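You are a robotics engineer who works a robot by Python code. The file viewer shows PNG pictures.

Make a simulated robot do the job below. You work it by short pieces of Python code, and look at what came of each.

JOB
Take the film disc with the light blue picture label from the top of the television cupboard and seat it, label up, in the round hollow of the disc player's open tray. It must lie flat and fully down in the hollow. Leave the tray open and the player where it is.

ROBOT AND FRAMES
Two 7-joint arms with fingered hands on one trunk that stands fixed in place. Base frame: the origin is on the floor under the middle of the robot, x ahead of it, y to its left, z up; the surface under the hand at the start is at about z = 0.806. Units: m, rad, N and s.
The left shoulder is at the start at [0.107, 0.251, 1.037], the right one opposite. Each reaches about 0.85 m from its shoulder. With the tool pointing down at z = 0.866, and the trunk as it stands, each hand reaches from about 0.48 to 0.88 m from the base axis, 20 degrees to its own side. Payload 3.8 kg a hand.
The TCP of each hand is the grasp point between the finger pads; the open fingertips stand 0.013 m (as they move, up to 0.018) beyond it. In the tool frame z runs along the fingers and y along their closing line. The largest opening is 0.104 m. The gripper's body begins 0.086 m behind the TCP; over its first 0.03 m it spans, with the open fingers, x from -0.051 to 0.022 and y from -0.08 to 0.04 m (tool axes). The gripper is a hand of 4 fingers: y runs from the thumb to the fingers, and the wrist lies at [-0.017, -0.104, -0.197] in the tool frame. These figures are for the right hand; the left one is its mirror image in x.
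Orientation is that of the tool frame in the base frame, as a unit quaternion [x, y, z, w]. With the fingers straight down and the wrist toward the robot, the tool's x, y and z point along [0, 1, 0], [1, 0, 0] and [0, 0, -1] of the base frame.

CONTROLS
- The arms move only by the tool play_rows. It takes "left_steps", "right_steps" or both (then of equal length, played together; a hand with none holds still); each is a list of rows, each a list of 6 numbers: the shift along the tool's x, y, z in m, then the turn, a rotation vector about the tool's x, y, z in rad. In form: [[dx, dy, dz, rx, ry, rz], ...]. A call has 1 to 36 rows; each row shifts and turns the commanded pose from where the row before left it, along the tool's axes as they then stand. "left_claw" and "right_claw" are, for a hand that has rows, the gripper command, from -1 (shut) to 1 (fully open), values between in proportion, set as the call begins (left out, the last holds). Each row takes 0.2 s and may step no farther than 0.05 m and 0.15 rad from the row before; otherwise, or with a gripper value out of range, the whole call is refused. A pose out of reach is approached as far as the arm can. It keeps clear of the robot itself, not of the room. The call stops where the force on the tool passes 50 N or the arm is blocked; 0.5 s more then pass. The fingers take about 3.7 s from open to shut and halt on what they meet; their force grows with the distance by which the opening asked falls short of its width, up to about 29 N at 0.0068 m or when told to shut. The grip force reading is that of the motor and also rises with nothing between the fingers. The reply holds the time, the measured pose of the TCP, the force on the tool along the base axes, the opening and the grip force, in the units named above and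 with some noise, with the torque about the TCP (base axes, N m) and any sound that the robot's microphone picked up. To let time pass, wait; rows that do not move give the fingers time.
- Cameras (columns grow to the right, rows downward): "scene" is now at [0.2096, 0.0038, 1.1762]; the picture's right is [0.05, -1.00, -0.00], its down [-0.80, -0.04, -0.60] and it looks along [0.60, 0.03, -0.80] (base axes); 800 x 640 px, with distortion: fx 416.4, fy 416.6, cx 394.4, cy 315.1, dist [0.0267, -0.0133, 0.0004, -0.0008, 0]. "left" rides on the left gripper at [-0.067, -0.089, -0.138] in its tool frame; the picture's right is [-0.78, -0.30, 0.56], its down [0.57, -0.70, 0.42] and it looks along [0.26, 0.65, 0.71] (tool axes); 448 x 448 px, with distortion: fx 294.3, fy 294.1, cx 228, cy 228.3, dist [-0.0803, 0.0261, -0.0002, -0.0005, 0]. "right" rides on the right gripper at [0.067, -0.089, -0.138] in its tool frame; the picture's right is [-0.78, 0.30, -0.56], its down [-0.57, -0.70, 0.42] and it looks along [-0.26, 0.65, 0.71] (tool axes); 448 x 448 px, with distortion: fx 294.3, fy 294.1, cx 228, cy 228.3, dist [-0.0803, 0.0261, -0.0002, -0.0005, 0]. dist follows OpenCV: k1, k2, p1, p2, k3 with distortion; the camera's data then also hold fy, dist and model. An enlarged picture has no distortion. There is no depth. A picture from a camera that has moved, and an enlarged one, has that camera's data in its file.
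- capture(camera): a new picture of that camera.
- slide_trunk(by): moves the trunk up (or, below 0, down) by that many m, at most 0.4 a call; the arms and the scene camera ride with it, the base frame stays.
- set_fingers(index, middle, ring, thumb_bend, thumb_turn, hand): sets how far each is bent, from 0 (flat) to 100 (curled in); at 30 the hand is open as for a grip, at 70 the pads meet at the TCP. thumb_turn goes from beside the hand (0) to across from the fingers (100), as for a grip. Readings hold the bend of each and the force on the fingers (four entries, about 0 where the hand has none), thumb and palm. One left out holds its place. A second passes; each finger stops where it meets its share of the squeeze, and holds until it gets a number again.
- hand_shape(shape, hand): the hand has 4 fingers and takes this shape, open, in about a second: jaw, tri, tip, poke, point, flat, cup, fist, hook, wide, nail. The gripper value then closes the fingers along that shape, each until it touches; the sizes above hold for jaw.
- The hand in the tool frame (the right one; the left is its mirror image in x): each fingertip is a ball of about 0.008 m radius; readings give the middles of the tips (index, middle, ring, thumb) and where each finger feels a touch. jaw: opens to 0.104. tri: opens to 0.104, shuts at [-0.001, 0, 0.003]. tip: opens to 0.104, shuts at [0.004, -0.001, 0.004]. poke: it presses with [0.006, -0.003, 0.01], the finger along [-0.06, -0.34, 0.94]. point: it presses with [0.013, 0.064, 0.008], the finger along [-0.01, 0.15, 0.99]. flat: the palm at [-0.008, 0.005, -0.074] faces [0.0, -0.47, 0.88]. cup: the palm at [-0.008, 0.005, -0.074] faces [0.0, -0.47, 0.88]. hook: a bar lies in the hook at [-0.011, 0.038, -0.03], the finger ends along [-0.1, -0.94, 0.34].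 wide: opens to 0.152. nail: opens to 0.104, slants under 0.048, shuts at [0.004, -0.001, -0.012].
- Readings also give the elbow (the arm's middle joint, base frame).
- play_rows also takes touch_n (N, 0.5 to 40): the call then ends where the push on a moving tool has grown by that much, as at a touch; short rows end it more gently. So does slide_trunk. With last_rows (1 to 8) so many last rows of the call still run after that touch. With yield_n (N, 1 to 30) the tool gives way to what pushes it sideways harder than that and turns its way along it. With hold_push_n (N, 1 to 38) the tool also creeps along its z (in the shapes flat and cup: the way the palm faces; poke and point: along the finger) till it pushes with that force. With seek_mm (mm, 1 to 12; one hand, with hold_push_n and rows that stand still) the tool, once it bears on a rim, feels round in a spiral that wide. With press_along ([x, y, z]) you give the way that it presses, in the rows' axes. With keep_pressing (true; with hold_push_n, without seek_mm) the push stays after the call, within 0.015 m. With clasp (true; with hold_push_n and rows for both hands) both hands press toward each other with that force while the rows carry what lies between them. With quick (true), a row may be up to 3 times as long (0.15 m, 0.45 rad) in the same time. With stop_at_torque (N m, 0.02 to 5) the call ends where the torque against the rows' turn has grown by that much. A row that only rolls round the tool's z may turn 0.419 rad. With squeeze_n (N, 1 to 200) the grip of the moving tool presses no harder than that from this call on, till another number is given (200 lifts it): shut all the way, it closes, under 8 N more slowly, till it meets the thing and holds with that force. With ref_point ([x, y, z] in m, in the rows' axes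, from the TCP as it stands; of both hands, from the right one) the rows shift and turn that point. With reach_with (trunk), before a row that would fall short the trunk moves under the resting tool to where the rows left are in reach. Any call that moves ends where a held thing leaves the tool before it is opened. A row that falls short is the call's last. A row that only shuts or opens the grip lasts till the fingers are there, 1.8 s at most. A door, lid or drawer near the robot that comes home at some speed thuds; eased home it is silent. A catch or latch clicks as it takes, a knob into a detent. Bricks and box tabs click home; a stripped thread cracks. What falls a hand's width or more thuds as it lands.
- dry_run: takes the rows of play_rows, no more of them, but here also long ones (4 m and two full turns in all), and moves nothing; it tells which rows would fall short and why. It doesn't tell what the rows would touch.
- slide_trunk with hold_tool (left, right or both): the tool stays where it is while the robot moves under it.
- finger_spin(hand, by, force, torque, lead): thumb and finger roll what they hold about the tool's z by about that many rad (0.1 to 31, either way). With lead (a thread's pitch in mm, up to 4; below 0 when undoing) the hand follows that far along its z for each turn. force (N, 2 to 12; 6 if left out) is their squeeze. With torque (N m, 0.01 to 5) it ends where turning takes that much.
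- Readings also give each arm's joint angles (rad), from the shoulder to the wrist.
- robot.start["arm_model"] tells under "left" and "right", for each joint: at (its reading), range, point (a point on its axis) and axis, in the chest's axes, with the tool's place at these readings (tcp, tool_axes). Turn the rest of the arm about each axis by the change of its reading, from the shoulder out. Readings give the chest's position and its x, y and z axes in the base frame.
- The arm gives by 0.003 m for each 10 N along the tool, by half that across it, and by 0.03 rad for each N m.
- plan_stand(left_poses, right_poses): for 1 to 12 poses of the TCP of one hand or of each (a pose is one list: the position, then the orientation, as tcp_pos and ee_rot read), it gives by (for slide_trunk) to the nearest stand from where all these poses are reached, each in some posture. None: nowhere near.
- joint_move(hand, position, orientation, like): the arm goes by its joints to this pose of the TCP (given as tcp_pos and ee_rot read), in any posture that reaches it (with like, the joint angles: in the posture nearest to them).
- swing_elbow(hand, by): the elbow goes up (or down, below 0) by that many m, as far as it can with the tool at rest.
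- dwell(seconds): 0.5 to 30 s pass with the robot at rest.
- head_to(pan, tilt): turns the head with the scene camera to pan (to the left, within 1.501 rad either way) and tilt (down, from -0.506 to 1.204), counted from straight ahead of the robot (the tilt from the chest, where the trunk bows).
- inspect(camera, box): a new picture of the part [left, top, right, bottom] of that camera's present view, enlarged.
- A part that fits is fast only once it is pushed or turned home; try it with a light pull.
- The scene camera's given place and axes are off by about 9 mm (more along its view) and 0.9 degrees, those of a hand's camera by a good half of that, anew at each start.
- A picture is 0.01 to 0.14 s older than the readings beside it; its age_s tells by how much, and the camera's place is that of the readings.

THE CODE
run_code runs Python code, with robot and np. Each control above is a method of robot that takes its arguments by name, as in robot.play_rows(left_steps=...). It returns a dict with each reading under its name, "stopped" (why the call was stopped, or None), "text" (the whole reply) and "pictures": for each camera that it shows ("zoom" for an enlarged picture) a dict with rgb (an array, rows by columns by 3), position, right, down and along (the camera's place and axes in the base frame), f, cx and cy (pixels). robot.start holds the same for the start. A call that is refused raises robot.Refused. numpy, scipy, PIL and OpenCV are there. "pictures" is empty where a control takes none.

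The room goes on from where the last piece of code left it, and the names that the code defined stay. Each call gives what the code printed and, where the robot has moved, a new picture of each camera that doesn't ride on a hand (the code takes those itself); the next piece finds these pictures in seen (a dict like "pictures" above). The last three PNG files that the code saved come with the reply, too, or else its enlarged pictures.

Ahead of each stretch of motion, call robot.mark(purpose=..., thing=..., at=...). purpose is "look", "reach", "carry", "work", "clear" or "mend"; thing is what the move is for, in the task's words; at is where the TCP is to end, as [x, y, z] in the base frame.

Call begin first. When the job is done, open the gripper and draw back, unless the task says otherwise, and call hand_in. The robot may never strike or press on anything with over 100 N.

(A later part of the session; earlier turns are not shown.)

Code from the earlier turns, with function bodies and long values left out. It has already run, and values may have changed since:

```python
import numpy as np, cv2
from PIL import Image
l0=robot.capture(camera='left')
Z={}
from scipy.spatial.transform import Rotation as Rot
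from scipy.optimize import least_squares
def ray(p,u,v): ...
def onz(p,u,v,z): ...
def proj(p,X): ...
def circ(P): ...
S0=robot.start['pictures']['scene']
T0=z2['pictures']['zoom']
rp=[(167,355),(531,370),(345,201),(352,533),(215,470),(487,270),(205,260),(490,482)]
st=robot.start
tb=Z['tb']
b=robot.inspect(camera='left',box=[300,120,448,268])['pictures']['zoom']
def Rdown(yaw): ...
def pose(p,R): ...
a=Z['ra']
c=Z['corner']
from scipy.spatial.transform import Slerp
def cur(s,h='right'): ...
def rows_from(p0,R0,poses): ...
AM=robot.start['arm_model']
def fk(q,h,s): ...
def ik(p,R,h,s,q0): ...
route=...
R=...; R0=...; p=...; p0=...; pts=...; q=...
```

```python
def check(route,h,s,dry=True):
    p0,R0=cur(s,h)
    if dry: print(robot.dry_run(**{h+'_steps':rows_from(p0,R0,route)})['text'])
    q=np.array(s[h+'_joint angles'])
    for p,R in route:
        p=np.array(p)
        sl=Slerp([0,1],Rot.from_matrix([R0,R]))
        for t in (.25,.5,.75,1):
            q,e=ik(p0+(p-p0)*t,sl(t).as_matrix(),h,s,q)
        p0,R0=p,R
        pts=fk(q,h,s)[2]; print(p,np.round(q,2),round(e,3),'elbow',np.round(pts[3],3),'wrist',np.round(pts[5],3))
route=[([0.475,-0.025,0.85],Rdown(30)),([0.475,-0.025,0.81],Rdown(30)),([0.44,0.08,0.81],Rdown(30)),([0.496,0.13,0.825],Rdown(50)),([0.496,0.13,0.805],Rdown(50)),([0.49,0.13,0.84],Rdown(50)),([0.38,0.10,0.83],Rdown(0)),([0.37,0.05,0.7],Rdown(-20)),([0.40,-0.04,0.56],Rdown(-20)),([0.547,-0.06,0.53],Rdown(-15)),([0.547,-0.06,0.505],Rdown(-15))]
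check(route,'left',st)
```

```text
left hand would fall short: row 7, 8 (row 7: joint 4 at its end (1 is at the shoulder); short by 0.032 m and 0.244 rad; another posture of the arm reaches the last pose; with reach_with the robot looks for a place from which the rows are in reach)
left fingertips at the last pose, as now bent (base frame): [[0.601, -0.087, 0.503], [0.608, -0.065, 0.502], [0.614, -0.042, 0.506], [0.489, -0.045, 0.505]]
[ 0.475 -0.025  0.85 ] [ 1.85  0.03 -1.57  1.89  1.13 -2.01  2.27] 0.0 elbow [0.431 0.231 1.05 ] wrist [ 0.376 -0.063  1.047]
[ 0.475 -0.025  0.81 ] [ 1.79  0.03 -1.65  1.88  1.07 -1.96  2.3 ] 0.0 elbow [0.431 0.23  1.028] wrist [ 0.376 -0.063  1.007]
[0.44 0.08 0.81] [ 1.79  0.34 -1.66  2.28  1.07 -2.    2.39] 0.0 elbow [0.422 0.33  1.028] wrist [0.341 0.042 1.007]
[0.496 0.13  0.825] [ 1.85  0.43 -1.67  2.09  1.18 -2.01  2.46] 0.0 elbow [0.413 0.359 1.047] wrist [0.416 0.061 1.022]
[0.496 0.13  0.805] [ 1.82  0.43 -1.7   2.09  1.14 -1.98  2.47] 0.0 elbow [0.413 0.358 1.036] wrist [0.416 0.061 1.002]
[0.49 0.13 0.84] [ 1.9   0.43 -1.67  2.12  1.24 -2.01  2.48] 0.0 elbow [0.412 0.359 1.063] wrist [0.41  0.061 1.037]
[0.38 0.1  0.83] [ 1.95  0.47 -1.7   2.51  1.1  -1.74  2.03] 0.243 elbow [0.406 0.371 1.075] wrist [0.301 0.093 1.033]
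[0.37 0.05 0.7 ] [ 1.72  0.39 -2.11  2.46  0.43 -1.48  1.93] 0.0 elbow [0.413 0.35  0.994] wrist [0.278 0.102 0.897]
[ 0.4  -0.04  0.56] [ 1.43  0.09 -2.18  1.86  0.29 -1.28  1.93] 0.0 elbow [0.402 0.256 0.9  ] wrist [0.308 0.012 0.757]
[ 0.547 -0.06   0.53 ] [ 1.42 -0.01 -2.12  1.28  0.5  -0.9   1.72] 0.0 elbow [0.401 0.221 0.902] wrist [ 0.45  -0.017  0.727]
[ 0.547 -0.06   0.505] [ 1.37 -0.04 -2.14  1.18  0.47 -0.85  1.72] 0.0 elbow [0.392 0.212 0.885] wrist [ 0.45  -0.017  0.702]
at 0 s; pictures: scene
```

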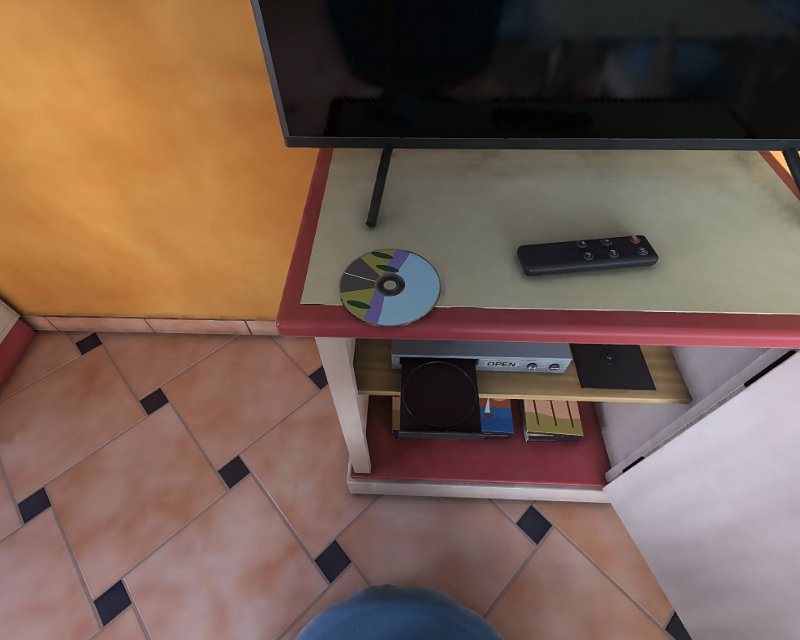

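```python
def swivels(p,R,h,s,q0):
    lo,hi=np.array(AM[h]['range']).T
    sh=fk(q0,h,s)[2][1]; w=np.array(p)+R@np.array([0.017 if h=='left' else -0.017,-0.104,-0.197])
    n=(w-sh)/np.linalg.norm(w-sh); u=np.array([0,0,-1.])+n*n[2]; u/=np.linalg.norm(u); v=np.cross(n,u)*(1 if h=='left' else -1)
    out=[]; q=np.array(q0)
    for ang in range(130,-1,-15):
        d=np.cos(np.radians(ang))*u+np.sin(np.radians(ang))*v
        def f(q):
            pp,RR,pts=fk(q,h,s); e=pts[3]-sh; e=e-n*(e@n); e/=np.linalg.norm(e)
            return np.r_[(pp-p)*10,Rot.from_matrix(RR@R.T).as_rotvec()*2,e-d]
        r=least_squares(f,q); q=r.x; pts=fk(q,h,s)[2]
        m=np.minimum(q-lo,hi-q)
        seg=pts[3]+np.linspace(0,1,40)[:,None]*(pts[5]-pts[3])
        dd=np.linalg.norm(seg-np.clip(seg,[0.47,-0.56,0.78],[0.9,0.155,0.806]),axis=1).min()
        print('  ',ang,np.round(q,2),'margin %.2f j%d'%(m.min(),m.argmin()+1),'elbow',np.round(pts[3],2),'clear %.3f'%dd, 'ERR' if r.cost>1e-4 else '')
for p,y,q0 in [([0.496,0.13,0.803],50,[1.82,.43,-1.7,2.09,1.14,-1.98,2.47]),([0.496,0.13,0.803],-140,[1.82,.43,-1.7,1.4,0,-1.3,-0.9]),([0.47,0.04,0.81],-20,[1.82,.43,-1.7,2.09,1.14,-1.98,1.8]),([0.385,0.06,0.8],20,[1.82,.43,-1.7,2.09,1.14,-1.98,2.47]),([0.547,-0.06,0.51],0,[1.37,-0.04,-2.14,1.18,.47,-.85,1.72])]:
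    print(p,y); swivels(np.array(p),Rdown(y),'left',st,np.array(q0))
```

```text
[0.496, 0.13, 0.803] 50
   130 [ 2.32  0.23 -2.22  2.09  1.44 -1.45  2.63] margin 0.35 j3 elbow [0.39 0.3  1.18] clear 0.201 
   115 [ 2.13  0.35 -2.02  2.09  1.32 -1.68  2.58] margin 0.33 j6 elbow [0.41 0.33 1.12] clear 0.201 
   100 [ 1.9   0.42 -1.79  2.09  1.19 -1.9   2.51] margin 0.10 j6 elbow [0.41 0.35 1.06] clear 0.201 
   85 [ 1.67  0.44 -1.55  2.09  1.02 -2.11  2.4 ] margin -0.10 j6 elbow [0.41 0.36 0.99] clear 0.200 
   70 [ 1.43  0.41 -1.3   2.09  0.8  -2.3   2.22] margin -0.29 j6 elbow [0.4  0.35 0.93] clear 0.178 
   55 [ 1.21  0.33 -1.08  2.09  0.49 -2.44  1.95] margin -0.43 j6 elbow [0.38 0.33 0.87] clear 0.154 
   40 [ 1.02  0.2  -0.89  2.09  0.08 -2.5   1.59] margin -0.50 j6 elbow [0.35 0.29 0.82] clear 0.137 
   25 [ 0.87  0.05 -0.72  2.09 -0.34 -2.47  1.21] margin -0.47 j6 elbow [0.32 0.25 0.79] clear 0.133 
   10 [ 0.73 -0.12 -0.58  2.09 -0.69 -2.36  0.9 ] margin -0.35 j6 elbow [0.28 0.19 0.77] clear 0.144 
[0.496, 0.13, 0.803] -140
   130 [ 2.23  0.42 -2.36  1.55  2.76 -1.16 -1.94] margin 0.11 j5 elbow [0.39 0.36 1.14] clear 0.196 
   115 [ 2.07  0.53 -2.09  1.55  2.51 -1.26 -1.77] margin 0.35 j5 elbow [0.39 0.39 1.1 ] clear 0.196 
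   100 [ 1.88  0.59 -1.79  1.55  2.3  -1.38 -1.62] margin 0.57 j5 elbow [0.39 0.41 1.05] clear 0.196 
   85 [ 1.67  0.6  -1.48  1.55  2.1  -1.54 -1.51] margin 0.47 j6 elbow [0.39 0.41 1.  ] clear 0.196 
   70 [ 1.46  0.56 -1.17  1.55  1.92 -1.71 -1.43] margin 0.30 j6 elbow [0.38 0.4  0.95] clear 0.195 
   55 [ 1.29  0.47 -0.89  1.55  1.76 -1.89 -1.38] margin 0.12 j6 elbow [0.38 0.37 0.9 ] clear 0.186 
   40 [ 1.16  0.34 -0.65  1.55  1.58 -2.08 -1.36] margin -0.07 j6 elbow [0.37 0.34 0.87] clear 0.167 
   25 [ 1.06  0.19 -0.43  1.55  1.39 -2.27 -1.37] margin -0.26 j6 elbow [0.36 0.3  0.84] clear 0.140 
   10 [ 1.01  0.02 -0.23  1.55  1.15 -2.45 -1.45] margin -0.44 j6 elbow [0.35 0.25 0.82] clear 0.113 
[0.47, 0.04, 0.81] -20
   130 [ 2.38  0.31 -2.24  2.28  0.92 -0.93  1.89] margin 0.24 j4 elbow [0.38 0.33 1.19] clear 0.221 
   115 [ 2.17  0.44 -2.04  2.28  0.92 -1.12  1.72] margin 0.24 j4 elbow [0.4  0.36 1.13] clear 0.221 
   100 [ 1.93  0.52 -1.8   2.28  0.88 -1.31  1.56] margin 0.24 j4 elbow [0.4  0.38 1.07] clear 0.221 
   85 [ 1.67  0.54 -1.54  2.28  0.82 -1.5   1.39] margin 0.24 j4 elbow [0.4  0.39 1.  ] clear 0.217 
   70 [ 1.4   0.5  -1.28  2.28  0.72 -1.67  1.22] margin 0.24 j4 elbow [0.38 0.38 0.93] clear 0.198 
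   55 [ 1.17  0.41 -1.05  2.28  0.6  -1.82  1.02] margin 0.19 j6 elbow [0.36 0.36 0.87] clear 0.178 
   40 [ 0.97  0.28 -0.86  2.28  0.44 -1.94  0.8 ] margin 0.07 j6 elbow [0.33 0.32 0.81] clear 0.162 
   25 [ 0.81  0.11 -0.7   2.28  0.24 -2.02  0.55] margin -0.02 j6 elbow [0.3  0.27 0.78] clear 0.157 
   10 [ 0.67 -0.07 -0.57  2.28  0.02 -2.06  0.27] margin -0.05 j6 elbow [0.27 0.21 0.76] clear 0.166 
[0.385, 0.06, 0.8] 20
   130 [ 2.35  0.05 -2.09  2.42  1.28 -1.43  2.71] margin 0.09 j4 elbow [0.39 0.24 1.19] clear 0.268 
   115 [ 2.13  0.15 -1.95  2.42  1.21 -1.67  2.63] margin 0.09 j4 elbow [0.42 0.27 1.13] clear 0.268 
   100 [ 1.9   0.22 -1.8   2.42  1.11 -1.9   2.52] margin 0.09 j4 elbow [0.43 0.29 1.06] clear 0.251 
   85 [ 1.66  0.26 -1.63  2.42  0.98 -2.12  2.38] margin -0.11 j6 elbow [0.42 0.3  0.99] clear 0.216 
   70 [ 1.42  0.25 -1.45  2.42  0.79 -2.32  2.19] margin -0.31 j6 elbow [0.41 0.3  0.92] clear 0.182 
   55 [ 1.18  0.2  -1.29  2.42  0.5  -2.47  1.89] margin -0.46 j6 elbow [0.37 0.29 0.85] clear 0.161 
   40 [ 0.96  0.12 -1.14  2.42  0.1  -2.54  1.48] margin -0.54 j6 elbow [0.33 0.26 0.8 ] clear 0.165 
   25 [ 0.75  0.01 -1.01  2.42 -0.33 -2.52  1.04] margin -0.51 j6 elbow [0.28 0.23 0.76] clear 0.192 
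   10 [ 0.56 -0.13 -0.91  2.42 -0.67 -2.39  0.7 ] margin -0.38 j6 elbow [0.22 0.18 0.74] clear 0.225 
[0.547, -0.06, 0.51] 0
   130 [ 1.55 -0.29 -2.53  1.15  0.8  -0.85  2.17] margin 0.04 j3 elbow [0.4  0.14 0.94] clear 0.041 
   115 [ 1.46 -0.18 -2.33  1.15  0.67 -0.95  2.03] margin 0.22 j2 elbow [0.4  0.17 0.91] clear 0.043 
   100 [ 1.35 -0.1  -2.12  1.15  0.53 -1.03  1.89] margin 0.30 j2 elbow [0.39 0.19 0.88] clear 0.048 
   85 [ 1.23 -0.04 -1.9   1.15  0.39 -1.1   1.74] margin 0.36 j2 elbow [0.37 0.21 0.85] clear 0.057 
   70 [ 1.1  -0.01 -1.68  1.15  0.24 -1.14  1.59] margin 0.39 j2 elbow [0.35 0.22 0.82] clear 0.067 
   55 [ 0.96 -0.01 -1.46  1.15  0.09 -1.17  1.43] margin 0.39 j2 elbow [0.32 0.22 0.8 ] clear 0.075 
   40 [ 0.83 -0.04 -1.24  1.15 -0.07 -1.17  1.27] margin 0.36 j2 elbow [0.3  0.21 0.78] clear 0.078 
   25 [ 0.7  -0.1  -1.03  1.15 -0.22 -1.15  1.11] margin 0.30 j2 elbow [0.27 0.19 0.76] clear 0.078 
   10 [ 0.59 -0.18 -0.82  1.15 -0.37 -1.11  0.95] margin 0.22 j2 elbow [0.24 0.17 0.75] clear 0.078
at 0 s; pictures: none, as the robot has not moved
```

```python
from scipy.interpolate import BSpline
def tri(obs):
    A=np.zeros((3,3)); b=np.zeros(3)
    for p,u,v in obs:
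        d=ray(p,u,v); d/=np.linalg.norm(d); M=np.eye(3)-np.outer(d,d); A+=M; b+=M@np.array(p['position'])
    return np.linalg.solve(A,b)
L0=l0['pictures']['left']
tv=tri([(S0,286,147),(Z['lb'],104/2,398/2)]); print('tv corner',tv,'foot',tri([(S0,371,226),(Z['lb'],853/2,470/2)]))
assert tv[0]>0.67
def path(s,ctrl,n,h='left'):
    """smooth B-spline through control poses (pos,R) from the measured pose, eased at both ends"""
    p0,R0=cur(s,h)
    C=np.array([np.r_[p0,0,0,0]]+[np.r_[p,Rot.from_matrix(R@R0.T).as_rotvec()] for p,R in ctrl])
    k=min(2,len(C)-1); t=np.r_[[0]*k,np.linspace(0,1,len(C)-k+1),[1]*k]
    D=BSpline(t,C,k)(np.linspace(0,1,600))
    L=np.r_[0,np.cumsum(np.linalg.norm(np.diff(D,axis=0)*[1,1,1,.25,.25,.25],axis=1))]
    u=np.arange(1,n+1)/n; u=0.25*u+0.75*(3*u**2-2*u**3)
    Q=np.stack([np.interp(u*L[-1],L,D[:,i]) for i in range(6)],1)
    poses=[(q[:3],Rot.from_rotvec(q[3:]).as_matrix()@R0) for q in Q]
    return rows_from(p0,R0,poses),poses
def tipsb(s,h='left'):
    p,R=cur(s,h); return np.array(s[h+'_fingertips'])@R.T+p
def show(s):
    print('\n'.join(l for l in s['text'].split('\n') if not l.startswith('right_'))); print('stopped',s['stopped']); print('tips',tipsb(s))
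LOG=[]
robot.mark(purpose='reach',thing='film disc with the light blue label',at=[0.485,-0.023,0.81])
s=robot.hand_shape(shape='wide',hand='left'); LOG.append(s); show(s)
R25=Rdown(25)
tgt=np.array([0.555,0.010,0.832])-0.077*R25[:,1]
rows,poses=path(s,[([0.49,0.0,0.95],R25),(tgt,R25)],15)
print(tgt,np.abs(rows).max(0)); d=robot.dry_run(left_steps=rows); print(d['text'])
```

```text
tv corner [0.7269 0.1739 0.8604] foot [0.6302 0.055  0.8083]
time: 0.9
left_tcp_pos: [0.5342, 0.2673, 1.076]
left_ee_rot: [0.707, 0.707, -0.001, -0.001]
left_ft_force: [0.8, 0.2, 0.3]
left_torque: [-0.02, 0.02, 0.01]
left_finger_gap: 0.1429
left_grip_force: 0.1
left_shape: wide
left_bend: [15.0, 16.0, 16.0, 0.0, 96.0]
left_finger forces: [0.0, 0.1, 0.1, 0.0, 0.0, 0.0]
left_fingertips: [[-0.0145, 0.0808, -0.0132], [0.0105, 0.0828, -0.0122], [0.0363, 0.0792, -0.0131], [-0.0004, -0.0831, -0.0128]]
left_joint angles: [1.813, 0.824, -0.733, 1.944, 1.271, -2.016, 0.871]
left_elbow: [0.3385, 0.4759, 1.0586]
trunk travel left (down, up): [-0.191, 0.565]
chest position: [0.0929, -0.0009, 1.0392]
chest axes: [[0.9715, 0.0001, -0.237], [0.0, 1.0, 0.0001], [0.237, -0.0001, 0.9715]]
head pan, tilt: [0.051, 0.923]
stopped None
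tips [[0.615  0.2528 1.089 ]
 [0.617  0.2778 1.088 ]
 [0.6134 0.3036 1.0889]
 [0.4511 0.2669 1.089 ]]
[ 0.4852 -0.0225  0.832 ] [0.0278 0.0123 0.0236 0.0003 0.0001 0.0462]
every row is in reach
left fingertips at the last pose, as now bent (base frame): [[0.564, -0.002, 0.846], [0.555, 0.022, 0.845], [0.541, 0.044, 0.846], [0.409, -0.058, 0.846]]
at 1 s; pictures: scene
```

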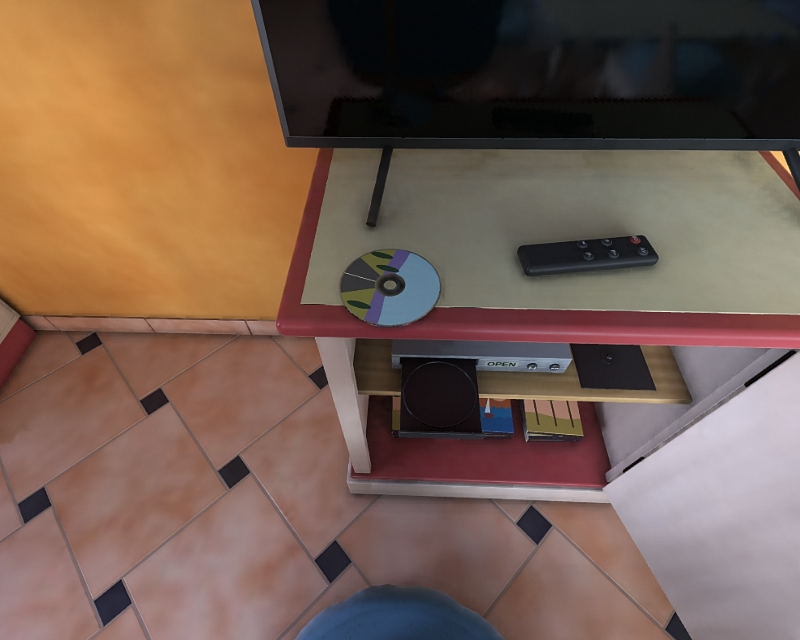

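```python
W0=robot.capture(camera='left')
tgt=np.array([0.555,0.010,0.826])-0.077*R25[:,1]
rows,poses=path(s,[([0.49,0.0,0.95],R25),(tgt,R25)],15)
s=robot.play_rows(left_steps=rows,left_claw=0.82); LOG.append(s); show(s)
def big(im,k=2): return np.array(Image.fromarray(im).resize((im.shape[1]*k,im.shape[0]*k),Image.BICUBIC))
def overlay(p,s,k=2,extra=(),g=1.0):
    im=big((255*(p['rgb']/255.)**g).astype(np.uint8),k).copy()
    for t in tipsb(s):
        dep=(t-p['position'])@p['along']
        if dep>0.02:
            u=(proj(p,t)[0]+.5)*k-.5; cv2.circle(im,(int(round(u[0])),int(round(u[1]))),int(0.008/dep*p['f']*k),(255,255,0),1)
    for P in extra:
        for u in (proj(p,P)+.5)*k-.5:
            if np.abs(u).max()<5000: cv2.circle(im,(int(round(u[0])),int(round(u[1]))),1,(0,255,0),-1)
    return im
def ring(c,r=0.06,n=60,R=np.eye(3)):
    a=np.linspace(0,2*np.pi,n,endpoint=False); return np.array(c)+r*np.c_[np.cos(a),np.sin(a),0*a]@R.T
H1=robot.inspect(camera='left',box=[0,0,448,448])['pictures']['zoom']; s1=s
H1c=robot.capture(camera='left')['pictures']['left']
Image.fromarray(big(W0['pictures']['left']['rgb'])).save('a.png')
Image.fromarray(overlay(H1c,s,extra=[ring([0.5298,0.0252,0.8075])])).save('b.png')
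```

```text
time: 5.1
left_tcp_pos: [0.4847, -0.0209, 0.8278]
left_ee_rot: [0.54, 0.842, 0.0, 0.0]
left_ft_force: [-0.5, 0.0, 0.9]
left_torque: [-0.01, -0.03, -0.03]
left_finger_gap: 0.1379
left_grip_force: 0.0
left_shape: wide
left_bend: [19.0, 20.0, 18.0, 0.0, 96.0]
left_finger forces: [0.0, 0.0, 0.1, 0.1, 0.1, 0.1]
left_fingertips: [[-0.014, 0.0762, -0.0088], [0.011, 0.0768, -0.0063], [0.0377, 0.0769, -0.0109], [-0.0003, -0.0781, -0.008]]
left_joint angles: [2.014, 0.051, -1.784, 1.92, 1.21, -1.738, 2.285]
left_elbow: [0.426, 0.2354, 1.0972]
left joints allow a turn about the tool's z of: [4.712, -1.047]
trunk travel left (down, up): [-0.191, 0.565]
chest position: [0.0922, -0.0007, 1.0396]
chest axes: [[0.9716, 0.0003, -0.2366], [0.0, 1.0, 0.0012], [0.2366, -0.0012, 0.9716]]
head pan, tilt: [0.051, 0.923]
stopped None
tips [[ 0.5598 -0.0018  0.8366]
 [ 0.5499  0.0211  0.8341]
 [ 0.5389  0.0454  0.8387]
 [ 0.4138 -0.0538  0.8358]]
at 5 s; pictures: scene, a.png, b.png
```

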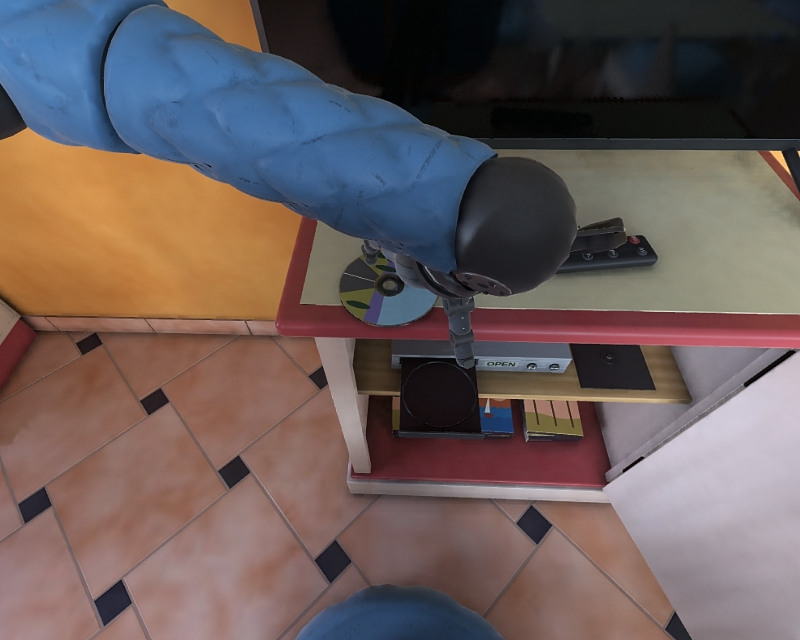

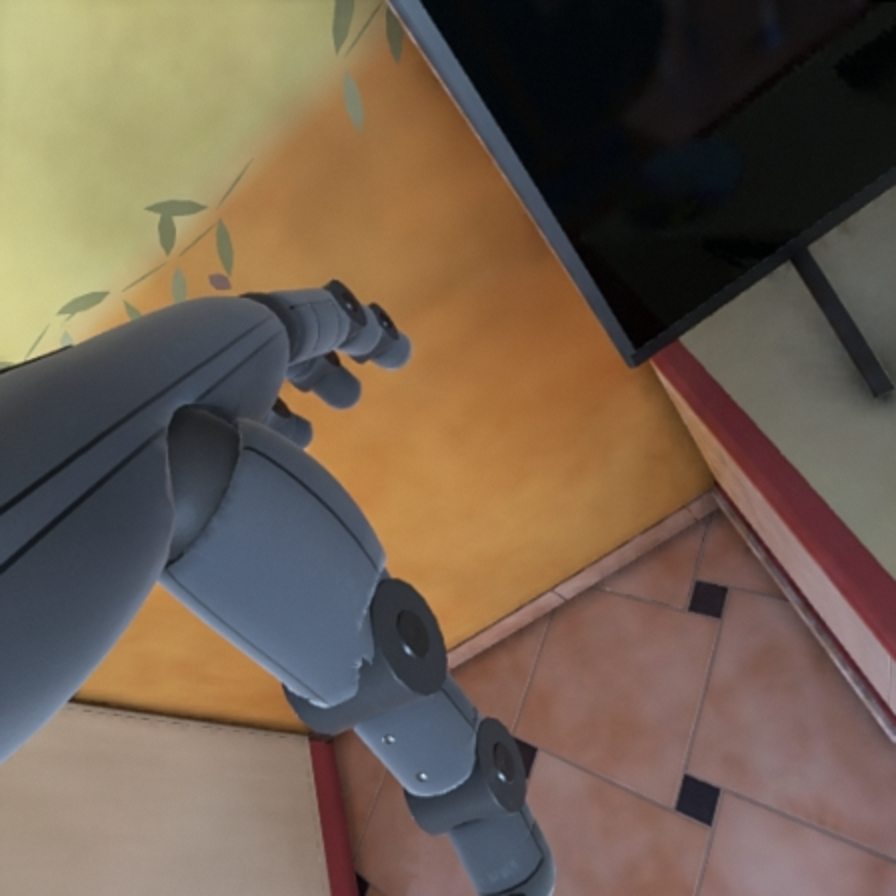

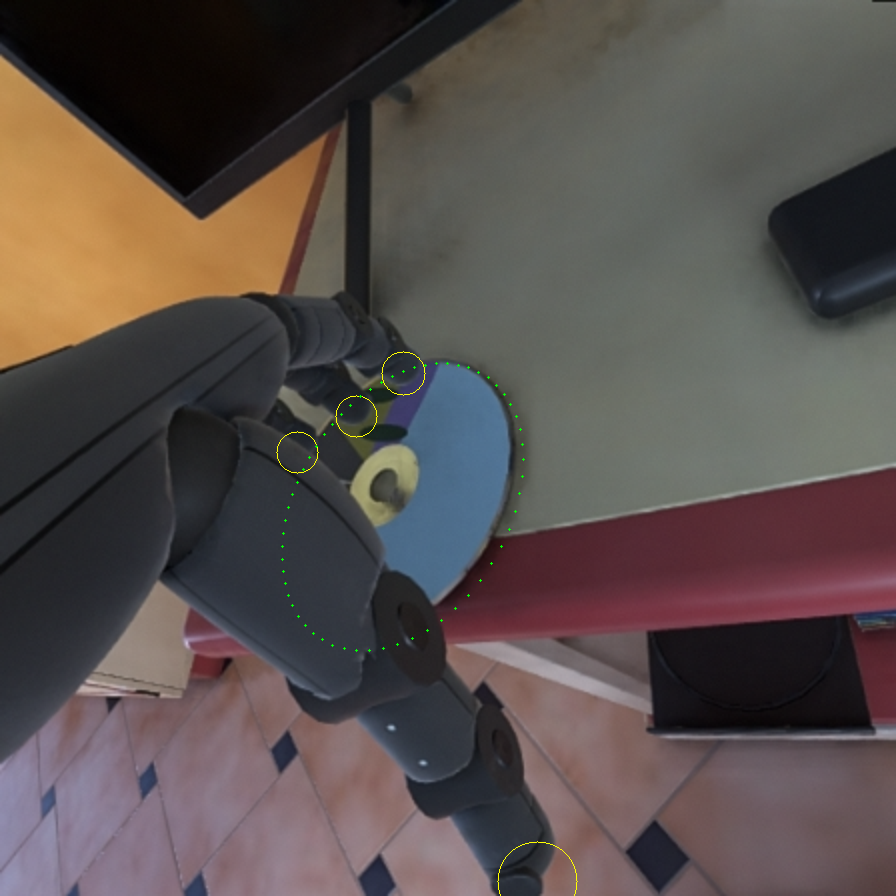

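```python
def zoom(cam,box): return robot.inspect(camera=cam,box=box)['pictures']['zoom']
Z['h1f']=zoom('left',[135,150,265,280]); Z['h1t']=zoom('left',[220,290,378,448]); Z['s1']=zoom('scene',[330,230,510,374]); Z['h1tray']=zoom('left',[310,270,448,408]); Z['h1tv']=zoom('left',[60,40,190,170])
Image.fromarray(overlay(Z['h1f'],s,g=0.6)).save('a.png')
Image.fromarray(overlay(Z['h1t'],s,g=0.6)).save('b.png')
Image.fromarray(overlay(Z['s1'],s,k=1,g=0.6)).save('c.png')
print({k:v for k,v in Z['s1'].items() if k!='rgb'})
print({k:v for k,v in Z['h1f'].items() if k!='rgb'})
for i in range(3):
    r=robot.capture(camera='left'); print(r['text'][:600], r['pictures']['left']['position'])
```

```text
{'position': array([0.2095, 0.0026, 1.1766]), 'right': array([ 0.0499, -0.9988, -0.0014]), 'down': array([-0.7992, -0.0391, -0.5998]), 'along': array([ 0.599 ,  0.031 , -0.8002]), 'f': 1853.1, 'cx': 286.3, 'cy': 378.1, 'age_s': 0.087}
{'position': array([ 0.4335, -0.1187,  0.9636]), 'right': array([ 0.0539, -0.8286, -0.5572]), 'down': array([-0.8767,  0.2279, -0.4236]), 'along': array([ 0.4779,  0.5114, -0.7142]), 'f': 1001.7, 'cx': 320.8, 'cy': 270.1, 'age_s': 0.096}
taken [ 0.4335 -0.1187  0.9636]
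taken [ 0.4335 -0.1187  0.9636]
taken [ 0.4335 -0.1187  0.9636]
at 5 s; pictures: a.png, b.png, c.png
```

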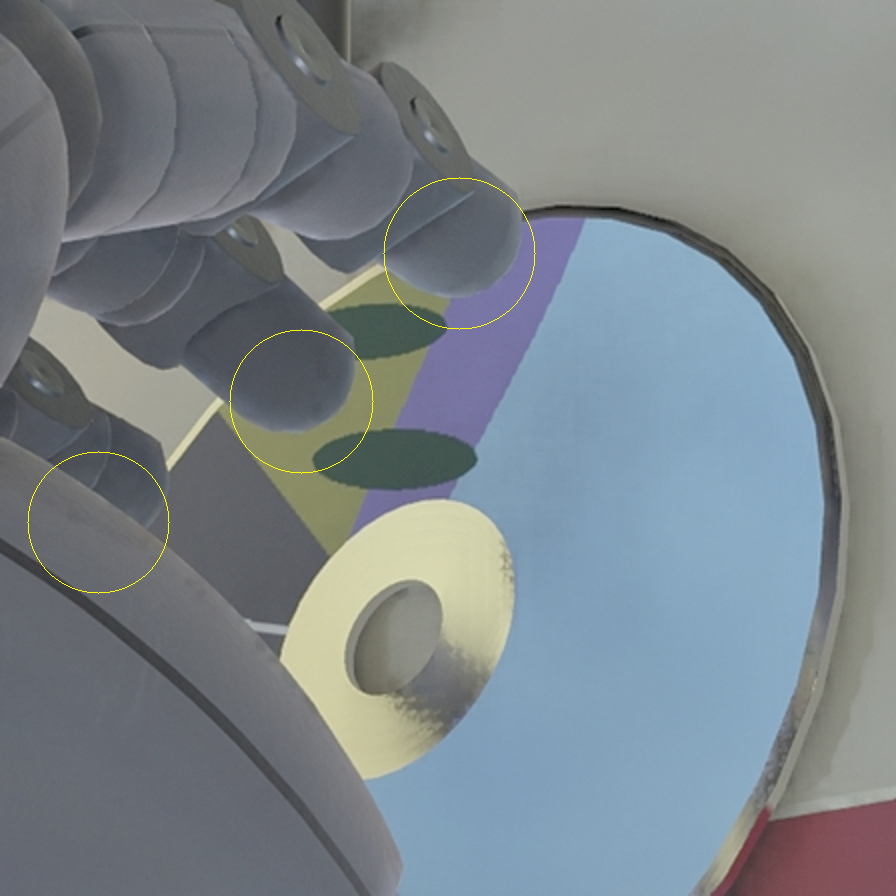

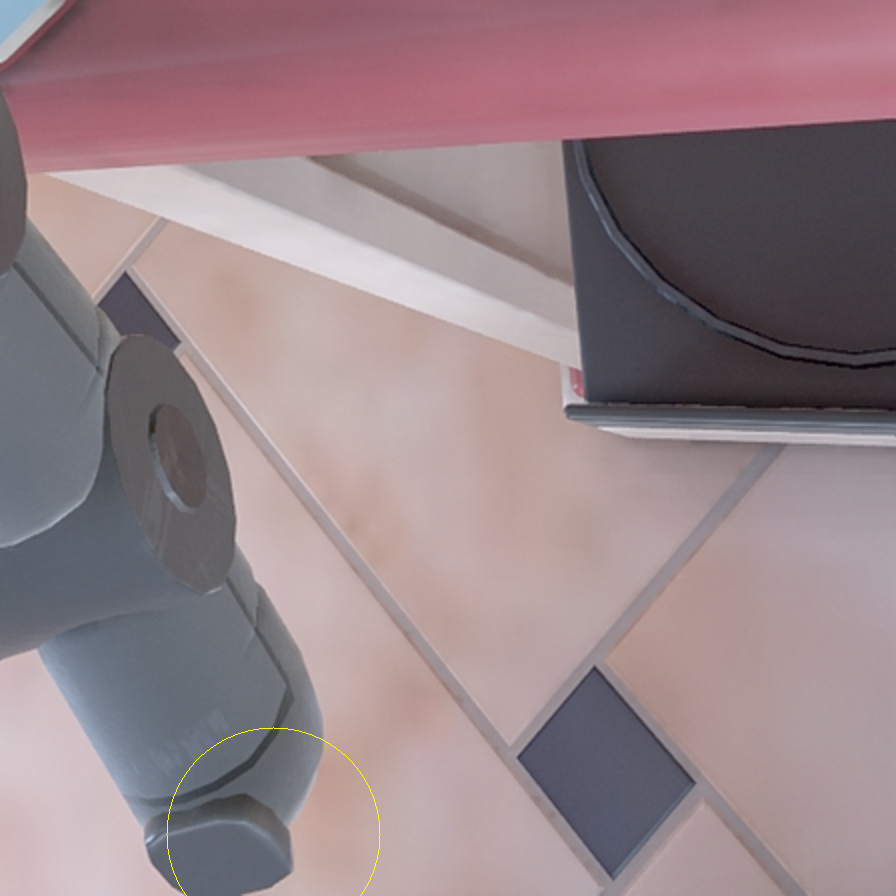

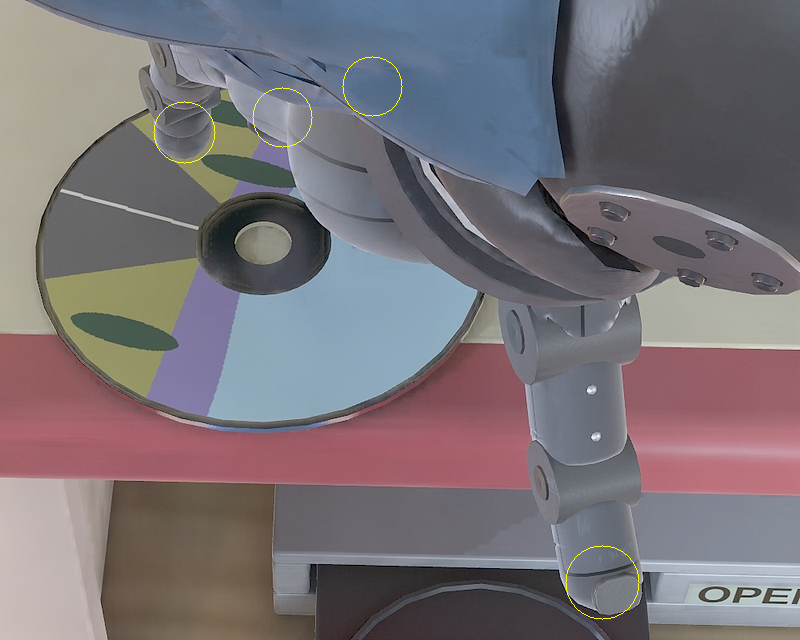

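```python
def lin(s,steps,h='left'):
    p,R=cur(s,h); return [[float(x) for x in R.T@np.array(d,float)]+[0,0,0] for d in steps]
s=robot.play_rows(left_steps=lin(s,[[0,0,-0.005]]*2+[[0,0,-0.003]]+[[0,0,-0.0015]]*11),touch_n=2.0); LOG.append(s); show(s)
Z['h2f']=zoom('left',[135,150,265,280]); Z['s2']=zoom('scene',[330,230,510,374]); s2=s
Image.fromarray(overlay(Z['h2f'],s,g=0.6)).save('a.png')
Image.fromarray(overlay(Z['s2'],s,k=1,g=0.6)).save('b.png')
```

```text
time: 7.6
left_tcp_pos: [0.4839, -0.0227, 0.808]
left_ee_rot: [0.54, 0.842, 0.002, 0.0]
left_ft_force: [0.4, 0.4, 0.5]
left_torque: [0.02, -0.02, -0.03]
left_finger_gap: 0.138
left_grip_force: 0.1
left_shape: wide
left_bend: [19.0, 20.0, 18.0, 0.0, 96.0]
left_finger forces: [0.0, 0.0, 0.0, 0.0, 0.0, 0.0]
left_fingertips: [[-0.014, 0.0762, -0.0088], [0.0115, 0.0769, -0.0072], [0.0377, 0.0769, -0.0109], [-0.0003, -0.0781, -0.008]]
left_joint angles: [1.979, 0.04, -1.813, 1.915, 1.171, -1.728, 2.304]
left_elbow: [0.4278, 0.236, 1.0856]
left joints allow a turn about the tool's z of: [4.712, -1.047]
trunk travel left (down, up): [-0.191, 0.565]
chest position: [0.0922, -0.0007, 1.0395]
chest axes: [[0.9716, 0.0003, -0.2366], [0.0, 1.0, 0.0012], [0.2366, -0.0012, 0.9716]]
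head pan, tilt: [0.051, 0.923]
stopped in row 10 (left hand): the force on the tool changed by as much as was asked; the commanded pose now lies on the row's line, as far along as the tool got
stopped stopped in row 10 (left hand): the force on the tool changed by as much as was asked; the commanded pose now lies on the row's line, as far along as the tool got
tips [[ 0.559  -0.0037  0.817 ]
 [ 0.549   0.0198  0.8155]
 [ 0.538   0.0436  0.8192]
 [ 0.413  -0.0556  0.8157]]
at 8 s; pictures: scene, a.png, b.png
```

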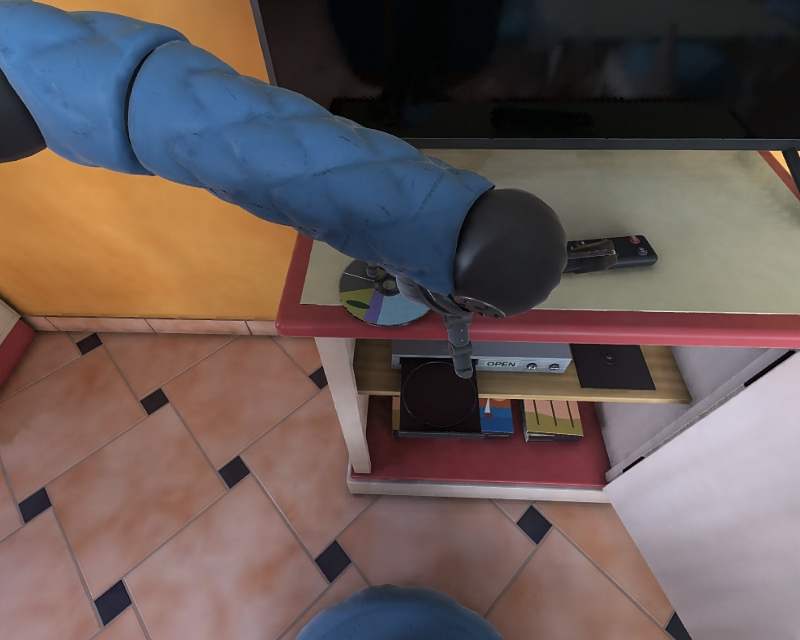

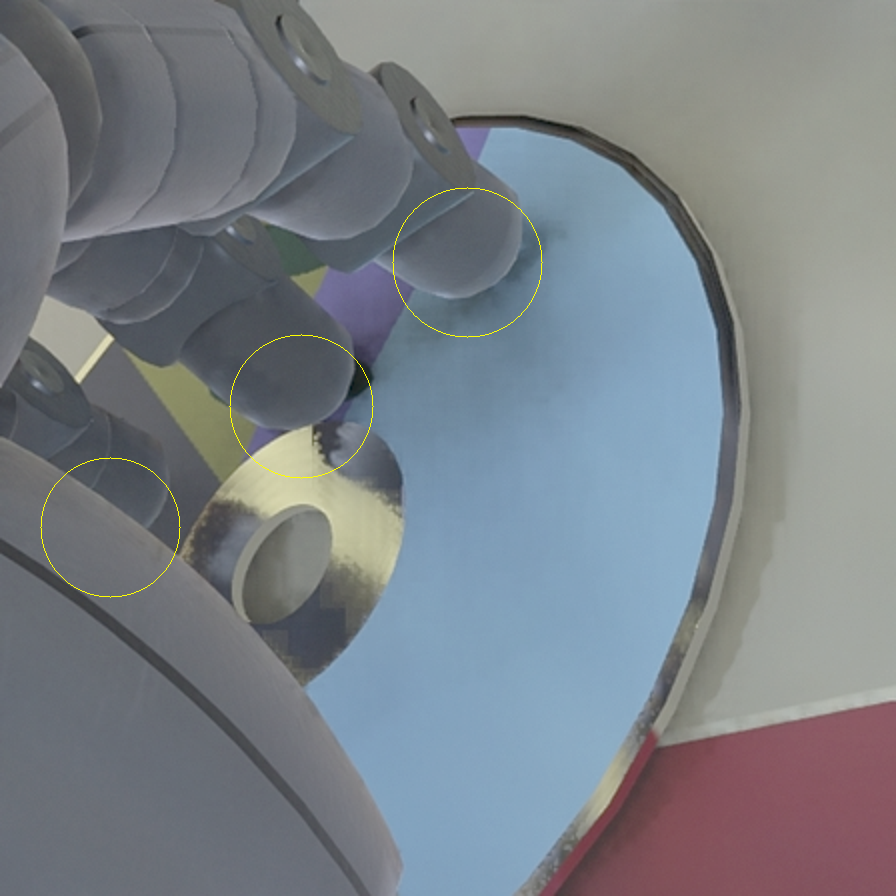

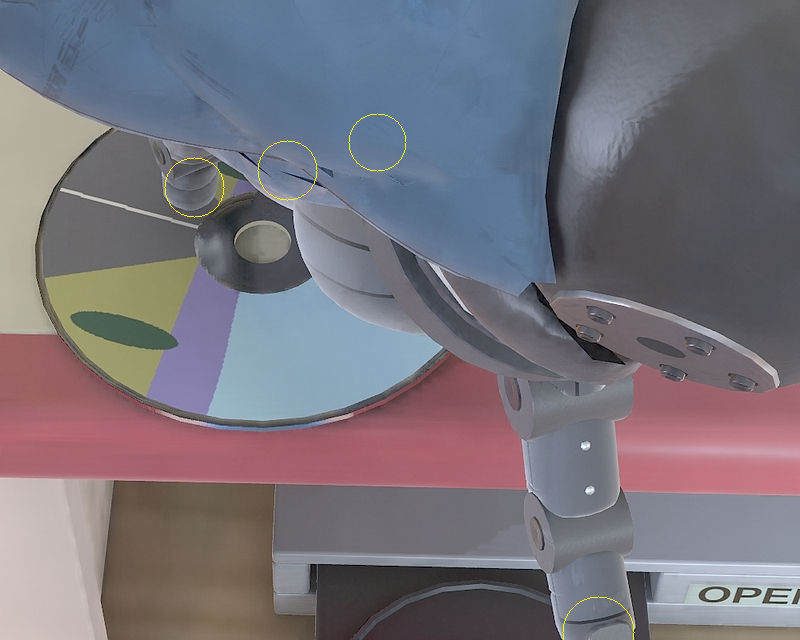

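```python
p,R=cur(s); D=np.array([-0.035,0.102,0])
robot.mark(purpose='work',thing='film disc: slide it to the corner of the cupboard top to free its rim',at=list(map(float,p+D)))
n=14; u=np.arange(n+1)/n; u=0.25*u+0.75*(3*u**2-2*u**3)
rows=[[0.]*6]*2+lin(s,np.diff(u)[:,None]*D)
d=robot.dry_run(left_steps=rows); print(d['text'])
assert 'every row' in d['text']
s=robot.play_rows(left_steps=rows,hold_push_n=3); LOG.append(s); show(s); s3=s
Z['h3']=zoom('left',[110,130,310,330]); Z['s3']=zoom('scene',[210,230,390,374])
Image.fromarray(overlay(Z['h3'],s,g=0.6)).save('a.png')
Image.fromarray(overlay(Z['s3'],s,k=1,g=0.6,extra=[ring([0.495,0.127,0.8075])])).save('b.png')
```

```text
every row is in reach
left fingertips at the last pose, as now bent (base frame): [[0.523, 0.099, 0.817], [0.514, 0.122, 0.816], [0.503, 0.145, 0.819], [0.378, 0.046, 0.816]]
time: 11.2
left_tcp_pos: [0.4484, 0.0792, 0.8081]
left_ee_rot: [0.538, 0.843, 0.004, 0.001]
left_ft_force: [-0.4, -1.7, 3.2]
left_torque: [0.12, -0.21, -0.07]
left_finger_gap: 0.1377
left_grip_force: 0.1
left_shape: wide
left_bend: [19.0, 20.0, 18.0, 0.0, 96.0]
left_finger forces: [0.1, 3.0, 0.1, 0.1, 0.0, 0.0]
left_fingertips: [[-0.014, 0.0762, -0.0088], [0.011, 0.0769, -0.007], [0.0377, 0.0769, -0.0109], [-0.0003, -0.0781, -0.008]]
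left_touch: [-, [0.0095, 0.0808, 0.0011], -, -]
left_joint angles: [1.993, 0.326, -1.848, 2.292, 1.117, -1.777, 2.393]
left_elbow: [0.4165, 0.3293, 1.0886]
left joints allow a turn about the tool's z of: [1.571, -0.698]
trunk travel left (down, up): [-0.191, 0.565]
chest position: [0.0919, -0.0004, 1.0396]
chest axes: [[0.9717, 0.0002, -0.2363], [0.0, 1.0, 0.001], [0.2363, -0.001, 0.9717]]
head pan, tilt: [0.051, 0.923]
stopped None
tips [[0.5234 0.0985 0.8175]
 [0.5135 0.1215 0.8157]
 [0.5022 0.1457 0.8197]
 [0.3776 0.046  0.8155]]
at 11 s; pictures: scene, a.png, b.png
```

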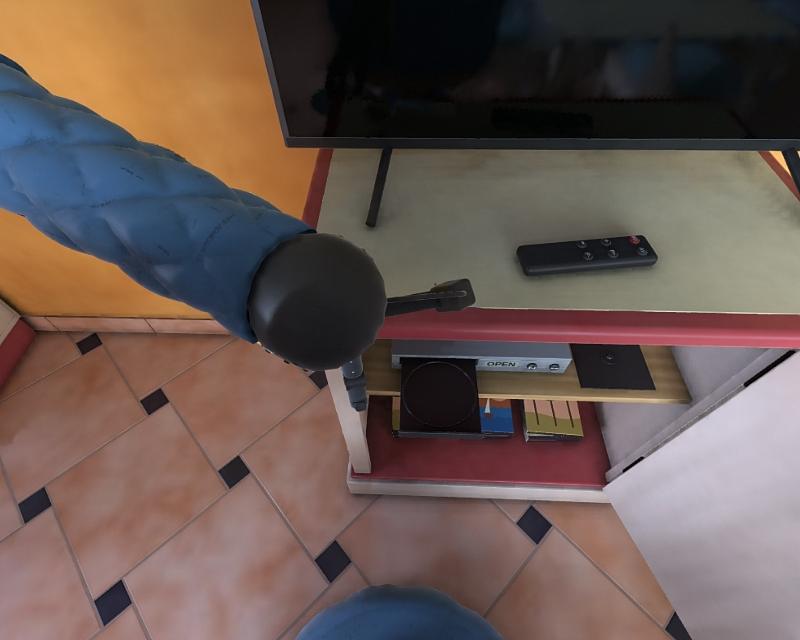

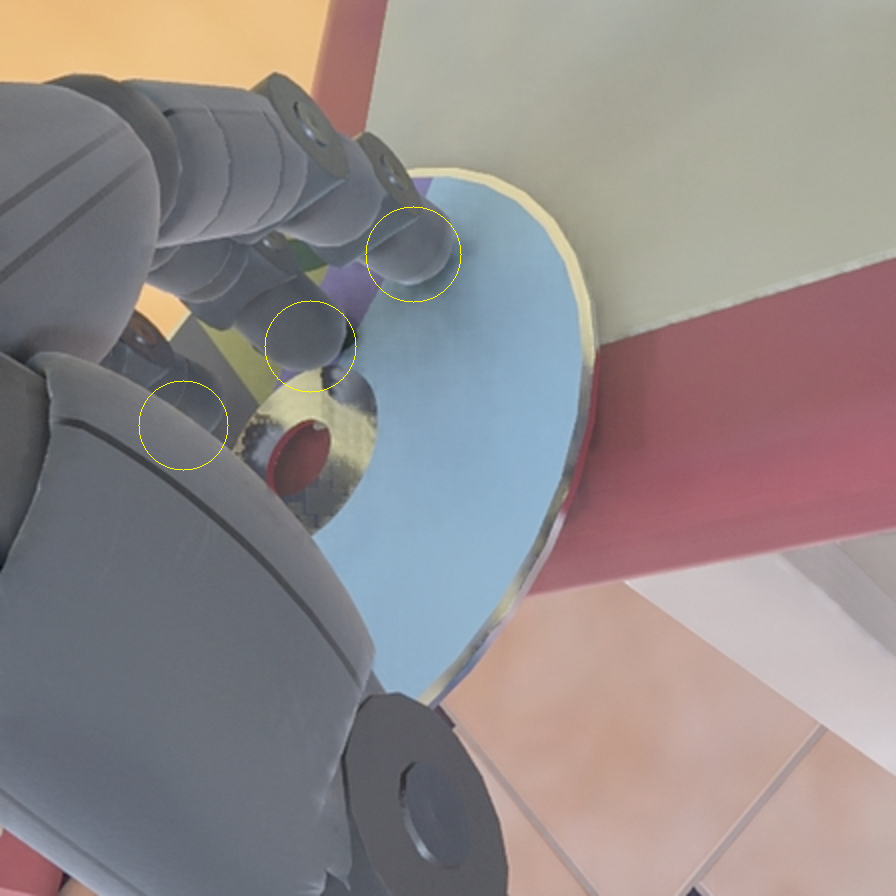

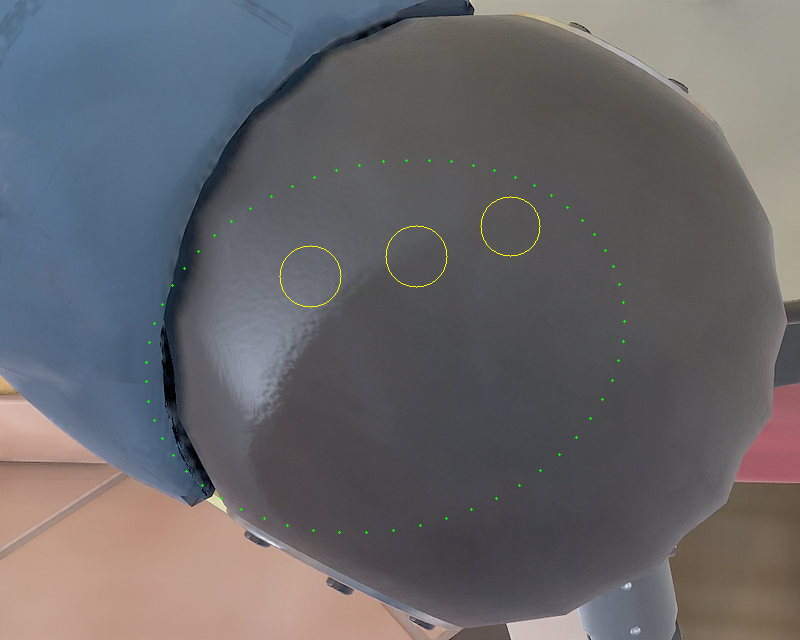

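```python
def corr(p,x):
    q=dict(p); M=np.stack([p['right'],p['down'],p['along']],1)
    q['position']=np.array(p['position'])+M@x[:3]; M2=M@Rot.from_rotvec(x[3:6]).as_matrix()
    q['right'],q['down'],q['along']=M2.T; return q
h=lambda u,v:((u+.5)/2-.5,(v+.5)/2-.5)
t1=tipsb(s1); t2=tipsb(s2); t3=tipsb(s3)
# (cam, picture, landmark name or known point, pixel, sigma m)
OBS=[('h',Z['h1f'],t1[0],h(451,225),.001),('h',Z['h1f'],t1[1],h(287,364),.001),('h',Z['h1t'],t1[3],h(225,762),.002),
('h',Z['h2f'],t2[0],h(451,226),.001),('h',Z['h2f'],t2[1],h(287,362),.001),
('h',Z['h3'],t3[0],h(409,239),.001),('h',Z['h3'],t3[1],h(304,327),.001),
('s',Z['s1'],t1[2],(184,134),.001),('s',Z['s1'],t1[3],(603,578),.001),('s',Z['s2'],t2[2],(191,185),.001),
('s',Z['s1'],'hole',(263,242.5),.0007),('s',Z['c'],'hole',(398.5,317),.0007),('s',Z['s2'],'hole',(262.5,241.5),.0007),('h',Z['h1f'],'hole',h(394,637),.001),('h',Z['h2f'],'hole',h(282,564),.001),('h',Z['h3'],'hole2',h(299,457),.001),
('s',S0,'tv',(286,147),.002),('h',Z['lb'],'tv',h(104,398),.002),('h',H1c,'tv',h(202,218),.002),
('s',T0,'trayFL',(148,546),.001),('h',Z['h1t'],'trayFL',h(566,408),.0015),('s',T0,'trayFR',(569,558),.001),('h',H1c,'trayFR',h(876,729),.002),
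('s',S0,'tile1',(334,561),.003),('h',Z['h1t'],'tile1',h(605,770),.003),('h',L0,'tile1',(349,401),.004),
]
LM0=dict(hole=[.53,.025,.8075],hole2=[.495,.127,.8075],tv=[.727,.174,.86],trayFL=[.474,.01,.5],trayFR=[.474,-.13,.5],tile1=[.35,.2,0])
ZFIX=dict(hole=.8075,hole2=.8075,tile1=0.)
print(onz(S0,334,561,0),onz(Z['h1t'],*h(605,770),0),onz(L0,349,401,0),onz(S0,234,472,0))
OBS=OBS[:-1]
def bundle():
    names=list(LM0)
    def f(x):
        r=list(x[:3]/.005)+list(x[3:6]/.009)+list(x[6:9]/.003)+list(x[9:12]/.005)
        L={n:x[12+3*i:15+3*i] for i,n in enumerate(names)}
        for c,p,l,uv,sg in OBS:
            q=corr(p,x[:6] if c=='s' else x[6:12]); X=L[l] if isinstance(l,str) else l
            r+=list((proj(q,X)[0]-uv)/q['f']*((X-q['position'])@q['along'])/sg)
        for n,z in ZFIX.items(): r.append((L[n][2]-z)/.0005)
        return np.array(r)
    r=least_squares(f,np.r_[np.zeros(12),np.concatenate([LM0[n] for n in names])],x_scale=.001)
    print('scene',r.x[:6],'hand',r.x[6:12],'max res',np.abs(r.fun).max(),'rms',np.sqrt((r.fun**2).mean()))
    L={n:r.x[12+3*i:15+3*i] for i,n in enumerate(names)}; print(L)
    return r.x[:6],r.x[6:12],L
xs,xh,LM=bundle()
q=corr(Z['h3'],xh)
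print('inlay',onz(q,*h(600,345),.806),onz(q,*h(896,257),.806),onz(q,*h(367,130),.806),onz(q,*h(386,0),.806),'left sil',onz(q,*h(313,90),.804),onz(q,*h(328,0),.804),'front sil',onz(q,*h(530,597),.79),onz(q,*h(896,527),.79))
q=corr(Z['corner'],xs); print('inlay corner',onz(q,352,190,.806))
q=corr(T0,xs)
for zt in (.49,.5,.51): print(zt,circ([onz(q,u,v,zt) for u,v in rp])[:2])
```

```text
[0.3366 0.1574 0.    ] [0.3359 0.1812 0.    ] [0.5398 0.4815 0.    ] [0.5328 0.4596 0.    ]
scene [ 0.0021 -0.0022  0.0013 -0.0055 -0.005   0.0169] hand [ 0.0015  0.0031 -0.002  -0.0024  0.0008 -0.0071] max res 1.8777037438631277 rms 0.5369208859660756
{'hole': array([0.5295, 0.025 , 0.8075]), 'hole2': array([0.4923, 0.1257, 0.8075]), 'tv': array([0.731 , 0.1723, 0.8553]), 'trayFL': array([0.4613, 0.0138, 0.5287]), 'trayFR': array([ 0.4602, -0.1216,  0.5326]), 'tile1': array([0.3332, 0.1722, 0.    ])}
inlay [0.4979 0.0663 0.806 ] [0.4977 0.0204 0.806 ] [0.5668 0.1242 0.806 ] [0.6039 0.1251 0.806 ] left sil [0.5893 0.1451 0.804 ] [0.6175 0.1461 0.804 ] front sil [0.4665 0.0873 0.79  ] [0.4667 0.0284 0.79  ]
inlay corner [0.499 0.125 0.806]
0.49 (array([ 0.5487, -0.0564]), np.float64(0.06585796884968284))
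0.5 (array([ 0.5438, -0.0555]), np.float64(0.06489863778470877))
0.51 (array([ 0.5389, -0.0547]), np.float64(0.06393930671973078))
at 11 s; pictures: none, as the robot has not moved
```

```python
R51=Rdown(51); Cd=np.array([0.493,0.126,0.8069])
G=Cd-0.004*R51[:,0]+[0,0,-0.003]
robot.mark(purpose='reach',thing='rim of the film disc',at=list(map(float,G)))
p,R=cur(s)
rows,poses=path(s,[(p+[0,0,0.012],R),(p+[0.006,0.005,0.013],Rdown(28)),(G+[0,0,0.018],R51),(G+[0,0,0.009],R51)],11)
for pp,RR in poses:
    t=np.array(s['left_fingertips'])@RR.T+pp
    print(np.round(np.hypot(np.maximum(np.linalg.norm(t[:,:2]-Cd[:2],axis=1)-.06,0),t[:,2]-.8075)-.008,4))
d=robot.dry_run(left_steps=rows); print(d['text'])
assert 'every row' in d['text']
s=robot.play_rows(left_steps=rows); LOG.append(s); show(s); s4=s
Z['h4']=zoom('left',[120,140,360,380]); Z['s4']=zoom('scene',[210,230,390,374]); Z['h4c']=robot.capture(camera='left')['pictures']['left']
Image.fromarray(overlay(corr(Z['h4'],xh),s,g=0.6,extra=[ring(Cd+[0,0,.0006])])).save('a.png')
Image.fromarray(overlay(corr(Z['s4'],xs),s,k=1,g=0.6,extra=[ring(Cd+[0,0,.0006])])).save('b.png')
```

```text
[0.0284 0.0239 0.0279 0.0924]
[0.0995 0.082  0.0735 0.1423]
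[0.2001 0.1802 0.165  0.2222]
[0.3197 0.2992 0.282  0.325 ]
[0.4483 0.4276 0.4097 0.4455]
[0.3973 0.3773 0.3607 0.4294]
[0.2708 0.2523 0.2386 0.3169]
[0.1596 0.1441 0.136  0.2088]
[0.0779 0.0706 0.0741 0.1175]
[0.0328 0.0301 0.034  0.0509]
[0.0152 0.0132 0.021  0.0146]
left hand would fall short: row 5, 6, 7 (row 5: joint 2 at its end (1 is at the shoulder); short by 0.107 m and 0.017 rad; another posture of the arm reaches the last pose; with reach_with the robot looks for a place from which the rows are in reach)
left fingertips at the last pose, as now bent (base frame): [[0.555, 0.174, 0.819], [0.536, 0.19, 0.817], [0.516, 0.207, 0.821], [0.447, 0.063, 0.82]]
Traceback (most recent call last):
  File "code16", line 11, in <module>
    assert 'every row' in d['text']
           ^^^^^^^^^^^^^^^^^^^^^^^^
AssertionError
at 11 s; pictures: scene
```

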